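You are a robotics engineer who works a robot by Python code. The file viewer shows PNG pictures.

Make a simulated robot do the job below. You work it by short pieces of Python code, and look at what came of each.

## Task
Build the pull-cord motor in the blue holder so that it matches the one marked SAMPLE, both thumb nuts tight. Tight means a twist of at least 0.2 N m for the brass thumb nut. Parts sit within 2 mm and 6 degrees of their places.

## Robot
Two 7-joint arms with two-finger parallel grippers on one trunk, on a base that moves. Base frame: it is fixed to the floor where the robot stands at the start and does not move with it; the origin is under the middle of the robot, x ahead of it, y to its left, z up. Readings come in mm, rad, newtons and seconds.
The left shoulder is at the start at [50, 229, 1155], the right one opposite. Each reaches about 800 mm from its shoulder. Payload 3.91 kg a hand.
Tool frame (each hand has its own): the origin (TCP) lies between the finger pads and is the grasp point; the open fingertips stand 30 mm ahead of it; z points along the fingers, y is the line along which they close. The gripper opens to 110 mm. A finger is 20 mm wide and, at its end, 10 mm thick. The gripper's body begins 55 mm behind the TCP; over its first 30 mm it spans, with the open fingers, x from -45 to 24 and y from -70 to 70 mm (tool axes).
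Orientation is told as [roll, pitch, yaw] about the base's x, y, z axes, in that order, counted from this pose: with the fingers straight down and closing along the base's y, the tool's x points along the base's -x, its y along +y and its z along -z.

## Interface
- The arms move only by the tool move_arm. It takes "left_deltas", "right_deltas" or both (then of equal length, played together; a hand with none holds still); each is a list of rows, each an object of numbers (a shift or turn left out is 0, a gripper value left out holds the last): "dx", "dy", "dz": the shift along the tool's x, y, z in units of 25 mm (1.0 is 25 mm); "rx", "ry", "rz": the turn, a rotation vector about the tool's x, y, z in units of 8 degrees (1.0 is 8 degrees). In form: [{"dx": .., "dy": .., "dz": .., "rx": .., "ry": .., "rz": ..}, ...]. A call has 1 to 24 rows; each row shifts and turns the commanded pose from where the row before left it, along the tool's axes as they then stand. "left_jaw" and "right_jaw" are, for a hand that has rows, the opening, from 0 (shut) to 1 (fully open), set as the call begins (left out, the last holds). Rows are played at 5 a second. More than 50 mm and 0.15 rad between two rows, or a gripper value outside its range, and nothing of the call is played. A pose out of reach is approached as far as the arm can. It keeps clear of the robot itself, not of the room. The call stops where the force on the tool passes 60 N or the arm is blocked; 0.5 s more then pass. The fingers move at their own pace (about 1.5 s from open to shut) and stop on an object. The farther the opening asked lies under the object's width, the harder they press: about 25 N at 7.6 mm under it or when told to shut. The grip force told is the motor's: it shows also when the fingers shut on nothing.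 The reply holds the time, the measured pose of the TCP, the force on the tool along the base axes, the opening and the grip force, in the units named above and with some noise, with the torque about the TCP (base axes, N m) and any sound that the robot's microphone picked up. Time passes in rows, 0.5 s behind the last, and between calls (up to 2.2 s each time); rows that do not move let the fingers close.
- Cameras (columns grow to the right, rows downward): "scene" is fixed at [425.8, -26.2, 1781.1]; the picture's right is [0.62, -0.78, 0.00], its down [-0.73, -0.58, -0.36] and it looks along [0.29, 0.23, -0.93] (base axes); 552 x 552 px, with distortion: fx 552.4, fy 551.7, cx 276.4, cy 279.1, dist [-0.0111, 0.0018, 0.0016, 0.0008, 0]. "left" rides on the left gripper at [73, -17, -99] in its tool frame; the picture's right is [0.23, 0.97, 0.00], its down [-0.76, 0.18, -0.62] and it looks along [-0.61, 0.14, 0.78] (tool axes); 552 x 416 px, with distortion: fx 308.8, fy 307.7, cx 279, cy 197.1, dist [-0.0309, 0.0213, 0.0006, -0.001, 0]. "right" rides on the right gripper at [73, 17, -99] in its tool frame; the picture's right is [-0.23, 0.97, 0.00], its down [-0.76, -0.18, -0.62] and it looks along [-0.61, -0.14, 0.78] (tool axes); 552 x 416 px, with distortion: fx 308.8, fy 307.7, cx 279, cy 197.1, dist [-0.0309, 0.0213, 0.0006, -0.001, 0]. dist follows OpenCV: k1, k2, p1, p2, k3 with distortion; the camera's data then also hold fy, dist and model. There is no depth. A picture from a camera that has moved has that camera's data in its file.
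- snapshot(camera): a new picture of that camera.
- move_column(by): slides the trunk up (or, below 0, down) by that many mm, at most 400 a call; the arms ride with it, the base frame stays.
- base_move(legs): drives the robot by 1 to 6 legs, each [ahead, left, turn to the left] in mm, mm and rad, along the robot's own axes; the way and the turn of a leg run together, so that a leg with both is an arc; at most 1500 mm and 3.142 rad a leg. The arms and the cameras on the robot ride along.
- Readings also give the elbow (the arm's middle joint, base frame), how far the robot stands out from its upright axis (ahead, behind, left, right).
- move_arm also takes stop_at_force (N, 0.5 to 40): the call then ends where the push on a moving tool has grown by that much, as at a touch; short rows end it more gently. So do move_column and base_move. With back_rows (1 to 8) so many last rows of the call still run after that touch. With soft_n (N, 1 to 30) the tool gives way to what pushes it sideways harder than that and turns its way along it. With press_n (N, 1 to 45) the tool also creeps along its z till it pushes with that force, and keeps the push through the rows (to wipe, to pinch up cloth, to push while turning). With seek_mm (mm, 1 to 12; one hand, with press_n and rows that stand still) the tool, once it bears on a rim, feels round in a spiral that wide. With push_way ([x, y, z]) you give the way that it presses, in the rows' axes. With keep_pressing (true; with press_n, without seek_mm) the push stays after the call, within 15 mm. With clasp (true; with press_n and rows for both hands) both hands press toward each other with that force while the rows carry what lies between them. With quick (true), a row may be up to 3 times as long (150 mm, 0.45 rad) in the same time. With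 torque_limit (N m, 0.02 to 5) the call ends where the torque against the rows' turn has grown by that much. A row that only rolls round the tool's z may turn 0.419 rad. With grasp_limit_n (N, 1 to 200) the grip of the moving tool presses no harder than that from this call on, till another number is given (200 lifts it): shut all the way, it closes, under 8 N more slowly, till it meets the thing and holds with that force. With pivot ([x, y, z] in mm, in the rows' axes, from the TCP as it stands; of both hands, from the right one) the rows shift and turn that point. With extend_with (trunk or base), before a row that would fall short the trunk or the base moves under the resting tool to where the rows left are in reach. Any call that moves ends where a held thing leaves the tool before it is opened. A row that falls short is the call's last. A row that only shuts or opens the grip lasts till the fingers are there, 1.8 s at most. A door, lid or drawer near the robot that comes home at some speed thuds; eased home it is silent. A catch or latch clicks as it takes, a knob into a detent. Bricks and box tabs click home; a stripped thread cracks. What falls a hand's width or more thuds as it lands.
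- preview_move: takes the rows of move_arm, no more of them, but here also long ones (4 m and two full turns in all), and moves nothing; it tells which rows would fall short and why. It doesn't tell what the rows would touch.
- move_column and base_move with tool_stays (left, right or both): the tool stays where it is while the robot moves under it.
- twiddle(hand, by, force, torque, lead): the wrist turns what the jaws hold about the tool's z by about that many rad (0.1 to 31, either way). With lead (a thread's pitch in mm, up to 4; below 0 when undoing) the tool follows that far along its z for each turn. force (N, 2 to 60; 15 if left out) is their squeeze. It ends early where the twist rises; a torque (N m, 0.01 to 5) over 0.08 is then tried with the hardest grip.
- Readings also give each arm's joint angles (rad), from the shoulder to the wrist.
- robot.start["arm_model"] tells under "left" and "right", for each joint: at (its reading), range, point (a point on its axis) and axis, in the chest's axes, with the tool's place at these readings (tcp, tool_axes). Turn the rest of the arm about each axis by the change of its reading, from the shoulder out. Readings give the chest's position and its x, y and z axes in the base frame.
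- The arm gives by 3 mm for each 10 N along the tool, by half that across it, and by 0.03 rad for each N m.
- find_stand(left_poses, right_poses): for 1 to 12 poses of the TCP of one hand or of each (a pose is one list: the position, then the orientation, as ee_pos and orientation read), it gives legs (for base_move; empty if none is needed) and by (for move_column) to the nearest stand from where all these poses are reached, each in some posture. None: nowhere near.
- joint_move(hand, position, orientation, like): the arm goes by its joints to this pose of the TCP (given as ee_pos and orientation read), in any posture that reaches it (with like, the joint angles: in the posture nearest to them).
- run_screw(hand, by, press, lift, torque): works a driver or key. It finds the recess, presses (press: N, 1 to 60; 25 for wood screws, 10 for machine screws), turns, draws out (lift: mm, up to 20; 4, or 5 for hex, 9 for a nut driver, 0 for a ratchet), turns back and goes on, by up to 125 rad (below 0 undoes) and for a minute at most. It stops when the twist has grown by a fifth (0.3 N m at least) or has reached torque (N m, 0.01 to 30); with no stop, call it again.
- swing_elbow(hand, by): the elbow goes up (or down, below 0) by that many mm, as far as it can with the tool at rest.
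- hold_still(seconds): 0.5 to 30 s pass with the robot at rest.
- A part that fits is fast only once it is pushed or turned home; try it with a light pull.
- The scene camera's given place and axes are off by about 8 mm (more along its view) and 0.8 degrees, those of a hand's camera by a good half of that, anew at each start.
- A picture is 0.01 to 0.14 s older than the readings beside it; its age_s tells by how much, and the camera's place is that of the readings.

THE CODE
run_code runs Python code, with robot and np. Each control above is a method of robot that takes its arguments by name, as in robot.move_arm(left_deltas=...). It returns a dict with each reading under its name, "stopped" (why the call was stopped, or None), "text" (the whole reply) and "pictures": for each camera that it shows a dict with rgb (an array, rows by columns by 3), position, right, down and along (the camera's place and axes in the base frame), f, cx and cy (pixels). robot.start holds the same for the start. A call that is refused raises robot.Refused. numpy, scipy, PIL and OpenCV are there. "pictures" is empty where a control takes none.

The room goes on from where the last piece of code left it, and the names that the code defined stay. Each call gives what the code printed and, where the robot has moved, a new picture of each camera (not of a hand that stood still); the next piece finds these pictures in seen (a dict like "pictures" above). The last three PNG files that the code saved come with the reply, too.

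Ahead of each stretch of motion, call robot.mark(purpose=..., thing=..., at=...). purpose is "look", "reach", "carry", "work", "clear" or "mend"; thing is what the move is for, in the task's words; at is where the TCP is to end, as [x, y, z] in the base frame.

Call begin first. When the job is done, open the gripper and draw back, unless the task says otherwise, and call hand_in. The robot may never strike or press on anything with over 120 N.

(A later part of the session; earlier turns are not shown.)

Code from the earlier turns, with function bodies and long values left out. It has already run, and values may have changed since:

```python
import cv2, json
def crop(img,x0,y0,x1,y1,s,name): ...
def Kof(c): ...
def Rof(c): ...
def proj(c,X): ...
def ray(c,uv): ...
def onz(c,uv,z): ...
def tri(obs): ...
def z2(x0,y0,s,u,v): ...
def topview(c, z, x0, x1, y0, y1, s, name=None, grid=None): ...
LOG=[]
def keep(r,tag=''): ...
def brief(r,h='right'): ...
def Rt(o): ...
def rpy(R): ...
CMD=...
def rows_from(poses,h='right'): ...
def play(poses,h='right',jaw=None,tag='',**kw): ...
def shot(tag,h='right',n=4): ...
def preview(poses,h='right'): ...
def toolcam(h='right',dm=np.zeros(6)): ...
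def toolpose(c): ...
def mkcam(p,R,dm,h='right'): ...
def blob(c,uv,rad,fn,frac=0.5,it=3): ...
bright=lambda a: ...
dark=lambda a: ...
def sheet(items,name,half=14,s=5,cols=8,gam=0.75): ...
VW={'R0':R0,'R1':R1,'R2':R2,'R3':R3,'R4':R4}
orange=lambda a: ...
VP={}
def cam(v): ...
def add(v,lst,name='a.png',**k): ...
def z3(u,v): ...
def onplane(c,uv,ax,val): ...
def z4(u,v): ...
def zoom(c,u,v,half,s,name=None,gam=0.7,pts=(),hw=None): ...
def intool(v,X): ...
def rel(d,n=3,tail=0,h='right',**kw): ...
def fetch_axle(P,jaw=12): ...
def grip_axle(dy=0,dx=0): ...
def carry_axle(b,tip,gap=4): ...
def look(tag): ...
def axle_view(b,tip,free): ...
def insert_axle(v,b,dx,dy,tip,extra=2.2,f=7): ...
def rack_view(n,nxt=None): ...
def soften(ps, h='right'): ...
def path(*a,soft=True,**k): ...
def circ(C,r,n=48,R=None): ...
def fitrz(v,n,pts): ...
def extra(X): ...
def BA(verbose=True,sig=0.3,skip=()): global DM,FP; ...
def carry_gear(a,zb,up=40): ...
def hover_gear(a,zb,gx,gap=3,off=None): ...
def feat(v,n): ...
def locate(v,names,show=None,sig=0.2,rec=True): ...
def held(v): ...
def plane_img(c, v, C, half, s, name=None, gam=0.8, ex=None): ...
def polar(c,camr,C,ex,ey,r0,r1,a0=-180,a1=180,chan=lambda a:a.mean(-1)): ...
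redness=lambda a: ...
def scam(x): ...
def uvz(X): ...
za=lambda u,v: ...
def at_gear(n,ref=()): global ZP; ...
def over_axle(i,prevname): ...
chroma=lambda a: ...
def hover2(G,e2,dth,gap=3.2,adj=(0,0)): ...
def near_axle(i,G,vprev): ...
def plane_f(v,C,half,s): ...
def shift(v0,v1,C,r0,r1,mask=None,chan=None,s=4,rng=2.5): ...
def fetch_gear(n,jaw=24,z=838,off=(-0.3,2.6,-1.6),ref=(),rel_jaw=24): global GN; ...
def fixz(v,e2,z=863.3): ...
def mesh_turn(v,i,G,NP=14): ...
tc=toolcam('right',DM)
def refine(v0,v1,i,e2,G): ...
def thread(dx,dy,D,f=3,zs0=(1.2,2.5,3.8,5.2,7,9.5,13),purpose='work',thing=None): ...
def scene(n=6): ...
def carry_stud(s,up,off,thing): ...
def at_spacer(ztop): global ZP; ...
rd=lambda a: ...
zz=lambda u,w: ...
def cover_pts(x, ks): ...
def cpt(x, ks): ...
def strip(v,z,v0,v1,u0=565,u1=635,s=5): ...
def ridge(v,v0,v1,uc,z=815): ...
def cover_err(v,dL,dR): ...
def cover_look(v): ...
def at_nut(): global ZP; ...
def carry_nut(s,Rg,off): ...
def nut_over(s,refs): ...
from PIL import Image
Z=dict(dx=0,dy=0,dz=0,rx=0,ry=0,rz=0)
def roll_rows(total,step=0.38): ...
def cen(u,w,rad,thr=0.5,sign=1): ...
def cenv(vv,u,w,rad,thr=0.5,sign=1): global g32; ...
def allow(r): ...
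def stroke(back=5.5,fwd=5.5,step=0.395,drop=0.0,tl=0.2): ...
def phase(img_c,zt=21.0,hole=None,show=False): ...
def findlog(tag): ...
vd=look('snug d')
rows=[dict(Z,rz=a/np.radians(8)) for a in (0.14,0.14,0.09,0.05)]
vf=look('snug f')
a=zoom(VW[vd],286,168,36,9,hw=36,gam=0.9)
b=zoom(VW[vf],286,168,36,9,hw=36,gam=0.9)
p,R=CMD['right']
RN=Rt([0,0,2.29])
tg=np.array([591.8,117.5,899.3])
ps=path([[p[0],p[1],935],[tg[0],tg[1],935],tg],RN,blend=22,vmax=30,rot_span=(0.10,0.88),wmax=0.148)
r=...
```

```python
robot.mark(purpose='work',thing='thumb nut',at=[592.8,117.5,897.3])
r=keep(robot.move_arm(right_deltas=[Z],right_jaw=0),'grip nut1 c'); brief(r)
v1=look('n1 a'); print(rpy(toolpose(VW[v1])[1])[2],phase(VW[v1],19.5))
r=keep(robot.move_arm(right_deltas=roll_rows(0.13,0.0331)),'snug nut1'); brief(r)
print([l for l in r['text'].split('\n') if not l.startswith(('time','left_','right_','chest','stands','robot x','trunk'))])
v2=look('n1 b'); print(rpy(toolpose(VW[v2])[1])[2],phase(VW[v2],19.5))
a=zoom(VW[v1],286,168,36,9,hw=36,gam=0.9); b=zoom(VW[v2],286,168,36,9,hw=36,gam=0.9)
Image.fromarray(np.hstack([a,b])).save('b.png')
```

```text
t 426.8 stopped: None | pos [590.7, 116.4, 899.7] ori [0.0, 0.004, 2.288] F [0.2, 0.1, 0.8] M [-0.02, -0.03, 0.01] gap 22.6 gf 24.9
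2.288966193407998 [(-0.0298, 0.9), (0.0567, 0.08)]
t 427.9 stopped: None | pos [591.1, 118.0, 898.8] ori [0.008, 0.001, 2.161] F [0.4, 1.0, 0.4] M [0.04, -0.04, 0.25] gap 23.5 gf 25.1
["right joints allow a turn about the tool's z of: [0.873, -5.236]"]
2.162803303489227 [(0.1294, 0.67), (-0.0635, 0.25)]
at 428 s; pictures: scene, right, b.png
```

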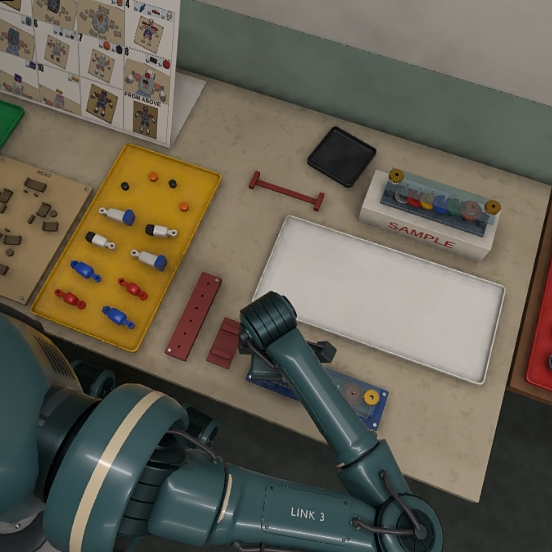

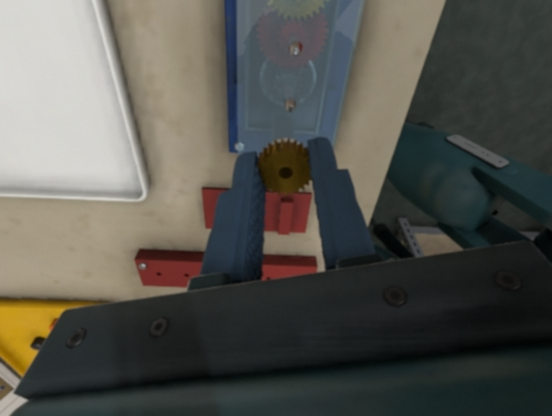

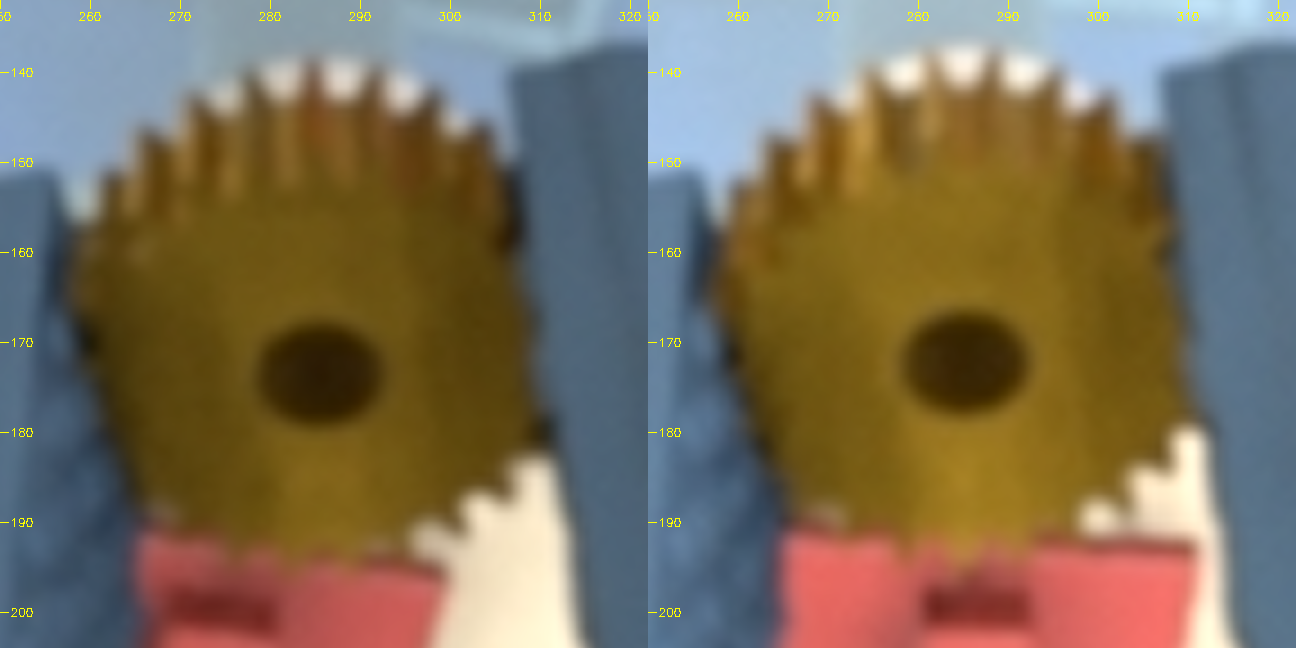

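```python
CMD['right']=[CMD['right'][0],Rt([0,0,2.16])]
p,R=CMD['right']; tg=np.array([640.,-170.,1020.])
robot.mark(purpose='clear',thing='thumb nut',at=tg.tolist())
ps=path([[p[0],p[1],965],tg],R,blend=35,vmax=36)
preview(ps)
r=keep(robot.move_arm(right_deltas=[Z],right_jaw=42/110),'open nut1 c'); brief(r)
if r['right_finger_gap']>32:
    r=play(ps,jaw=110,tag='draw back') if False else play(ps,tag='draw back')
```

```text
every row is in reach
t 428.4 stopped: None | pos [591.1, 117.9, 898.8] ori [0.007, 0.003, 2.155] F [0.3, 0.7, -0.5] M [-0.06, -0.01, -0.01] gap 42.2 gf 0.0
t 431.8 stopped: None | pos [638.7, -168.1, 1020.2] ori [0.007, 0.003, 2.155] F [-0.3, 1.4, 0.1] M [0.0, 0.02, 0.04] gap 42.2 gf 0.2
   cmd [ 640. -170. 1020.] [0.0, 0.0, 2.16] meas-cmd [-1.3  1.9  0.2] q [0.637, 2.115, -0.899, 1.847, -1.199, 1.297, 1.091]
    ["right joints allow a turn about the tool's z of: [2.443, -4.014]"]
at 432 s; pictures: scene, right
```

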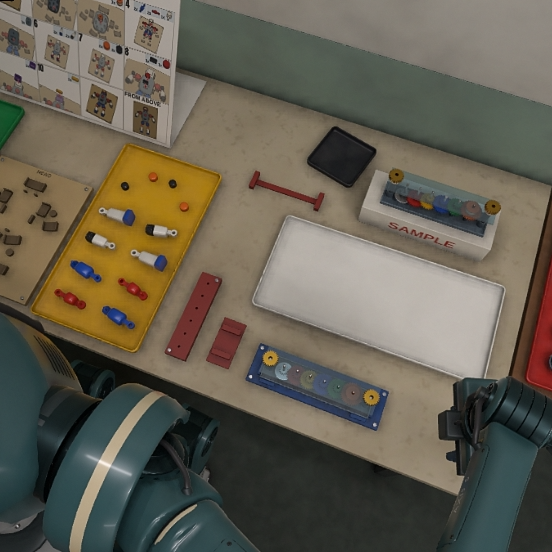

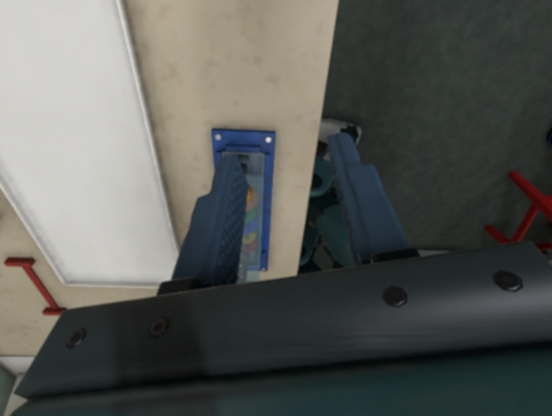

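```python
ims=[robot.snapshot(camera='scene')['pictures']['scene']['rgb'].astype(np.float32) for _ in range(8)]
im=np.mean(ims,0)
def cr(im,u,w,hw,hh,s,ang=0):
    M=cv2.getRotationMatrix2D((u,w),ang,s); M[0,2]+=hw*s-u; M[1,2]+=hh*s-w
    return np.clip((np.clip(cv2.warpAffine(im,M,(int(2*hw*s),int(2*hh*s)),flags=cv2.INTER_CUBIC),0,255)/200)**0.8*255,0,255).astype(np.uint8)
a=cr(im,320,384,80,30,7,21); b=cr(im,443,199,80,30,7,18)
Image.fromarray(np.vstack([a,b])).save('a.png')
s0=robot.start['pictures']['scene']['rgb']
Image.fromarray(np.hstack([s0,im.astype(np.uint8)])).resize((1656,828),Image.LANCZOS).save('b.png')
```

```text
at 432 s; pictures: a.png, b.png
```

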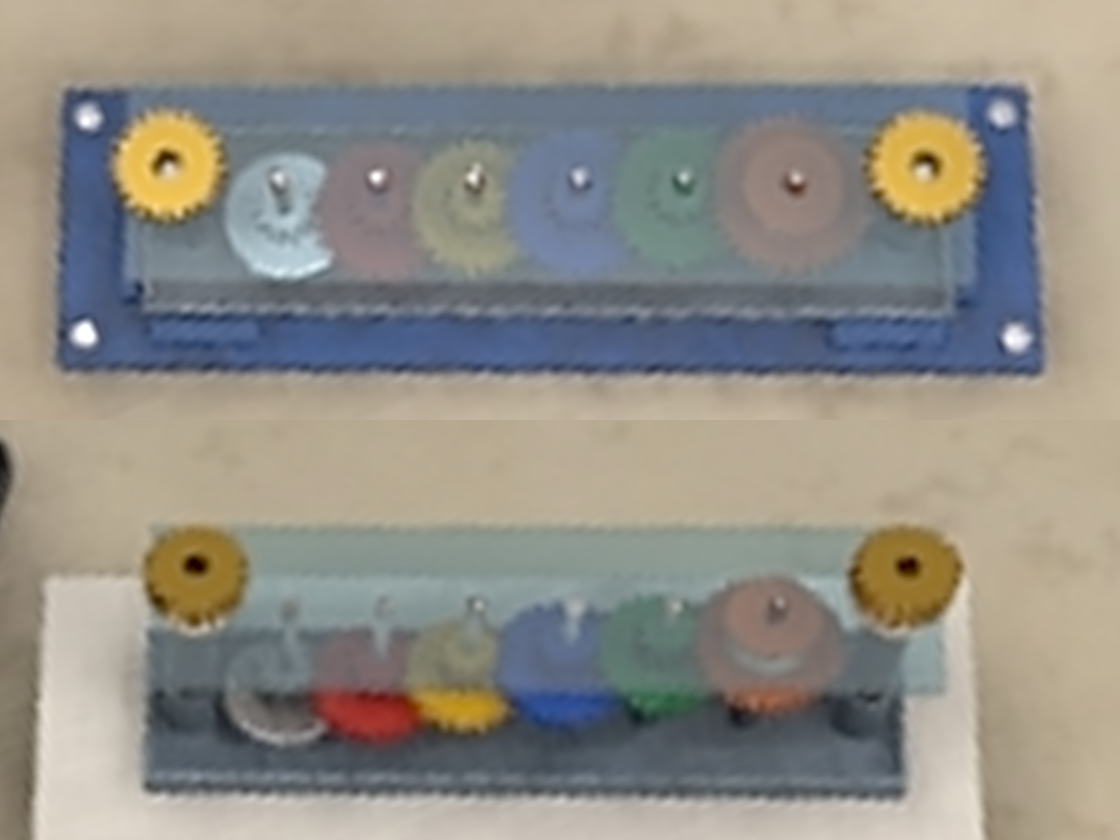

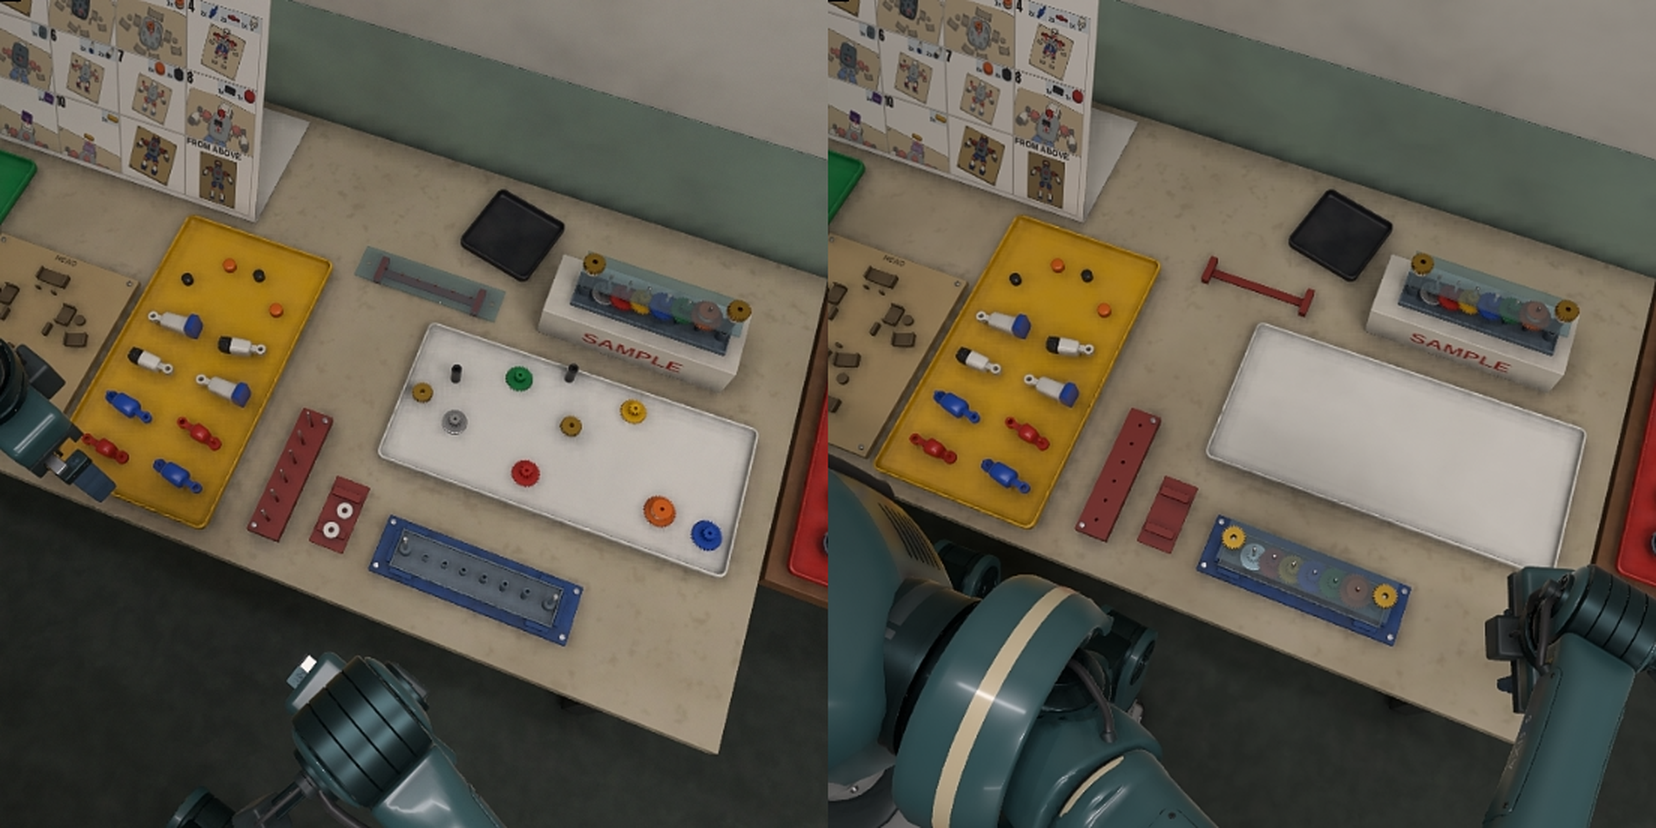

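Request:
hand_in()

```text
Handed in.
```

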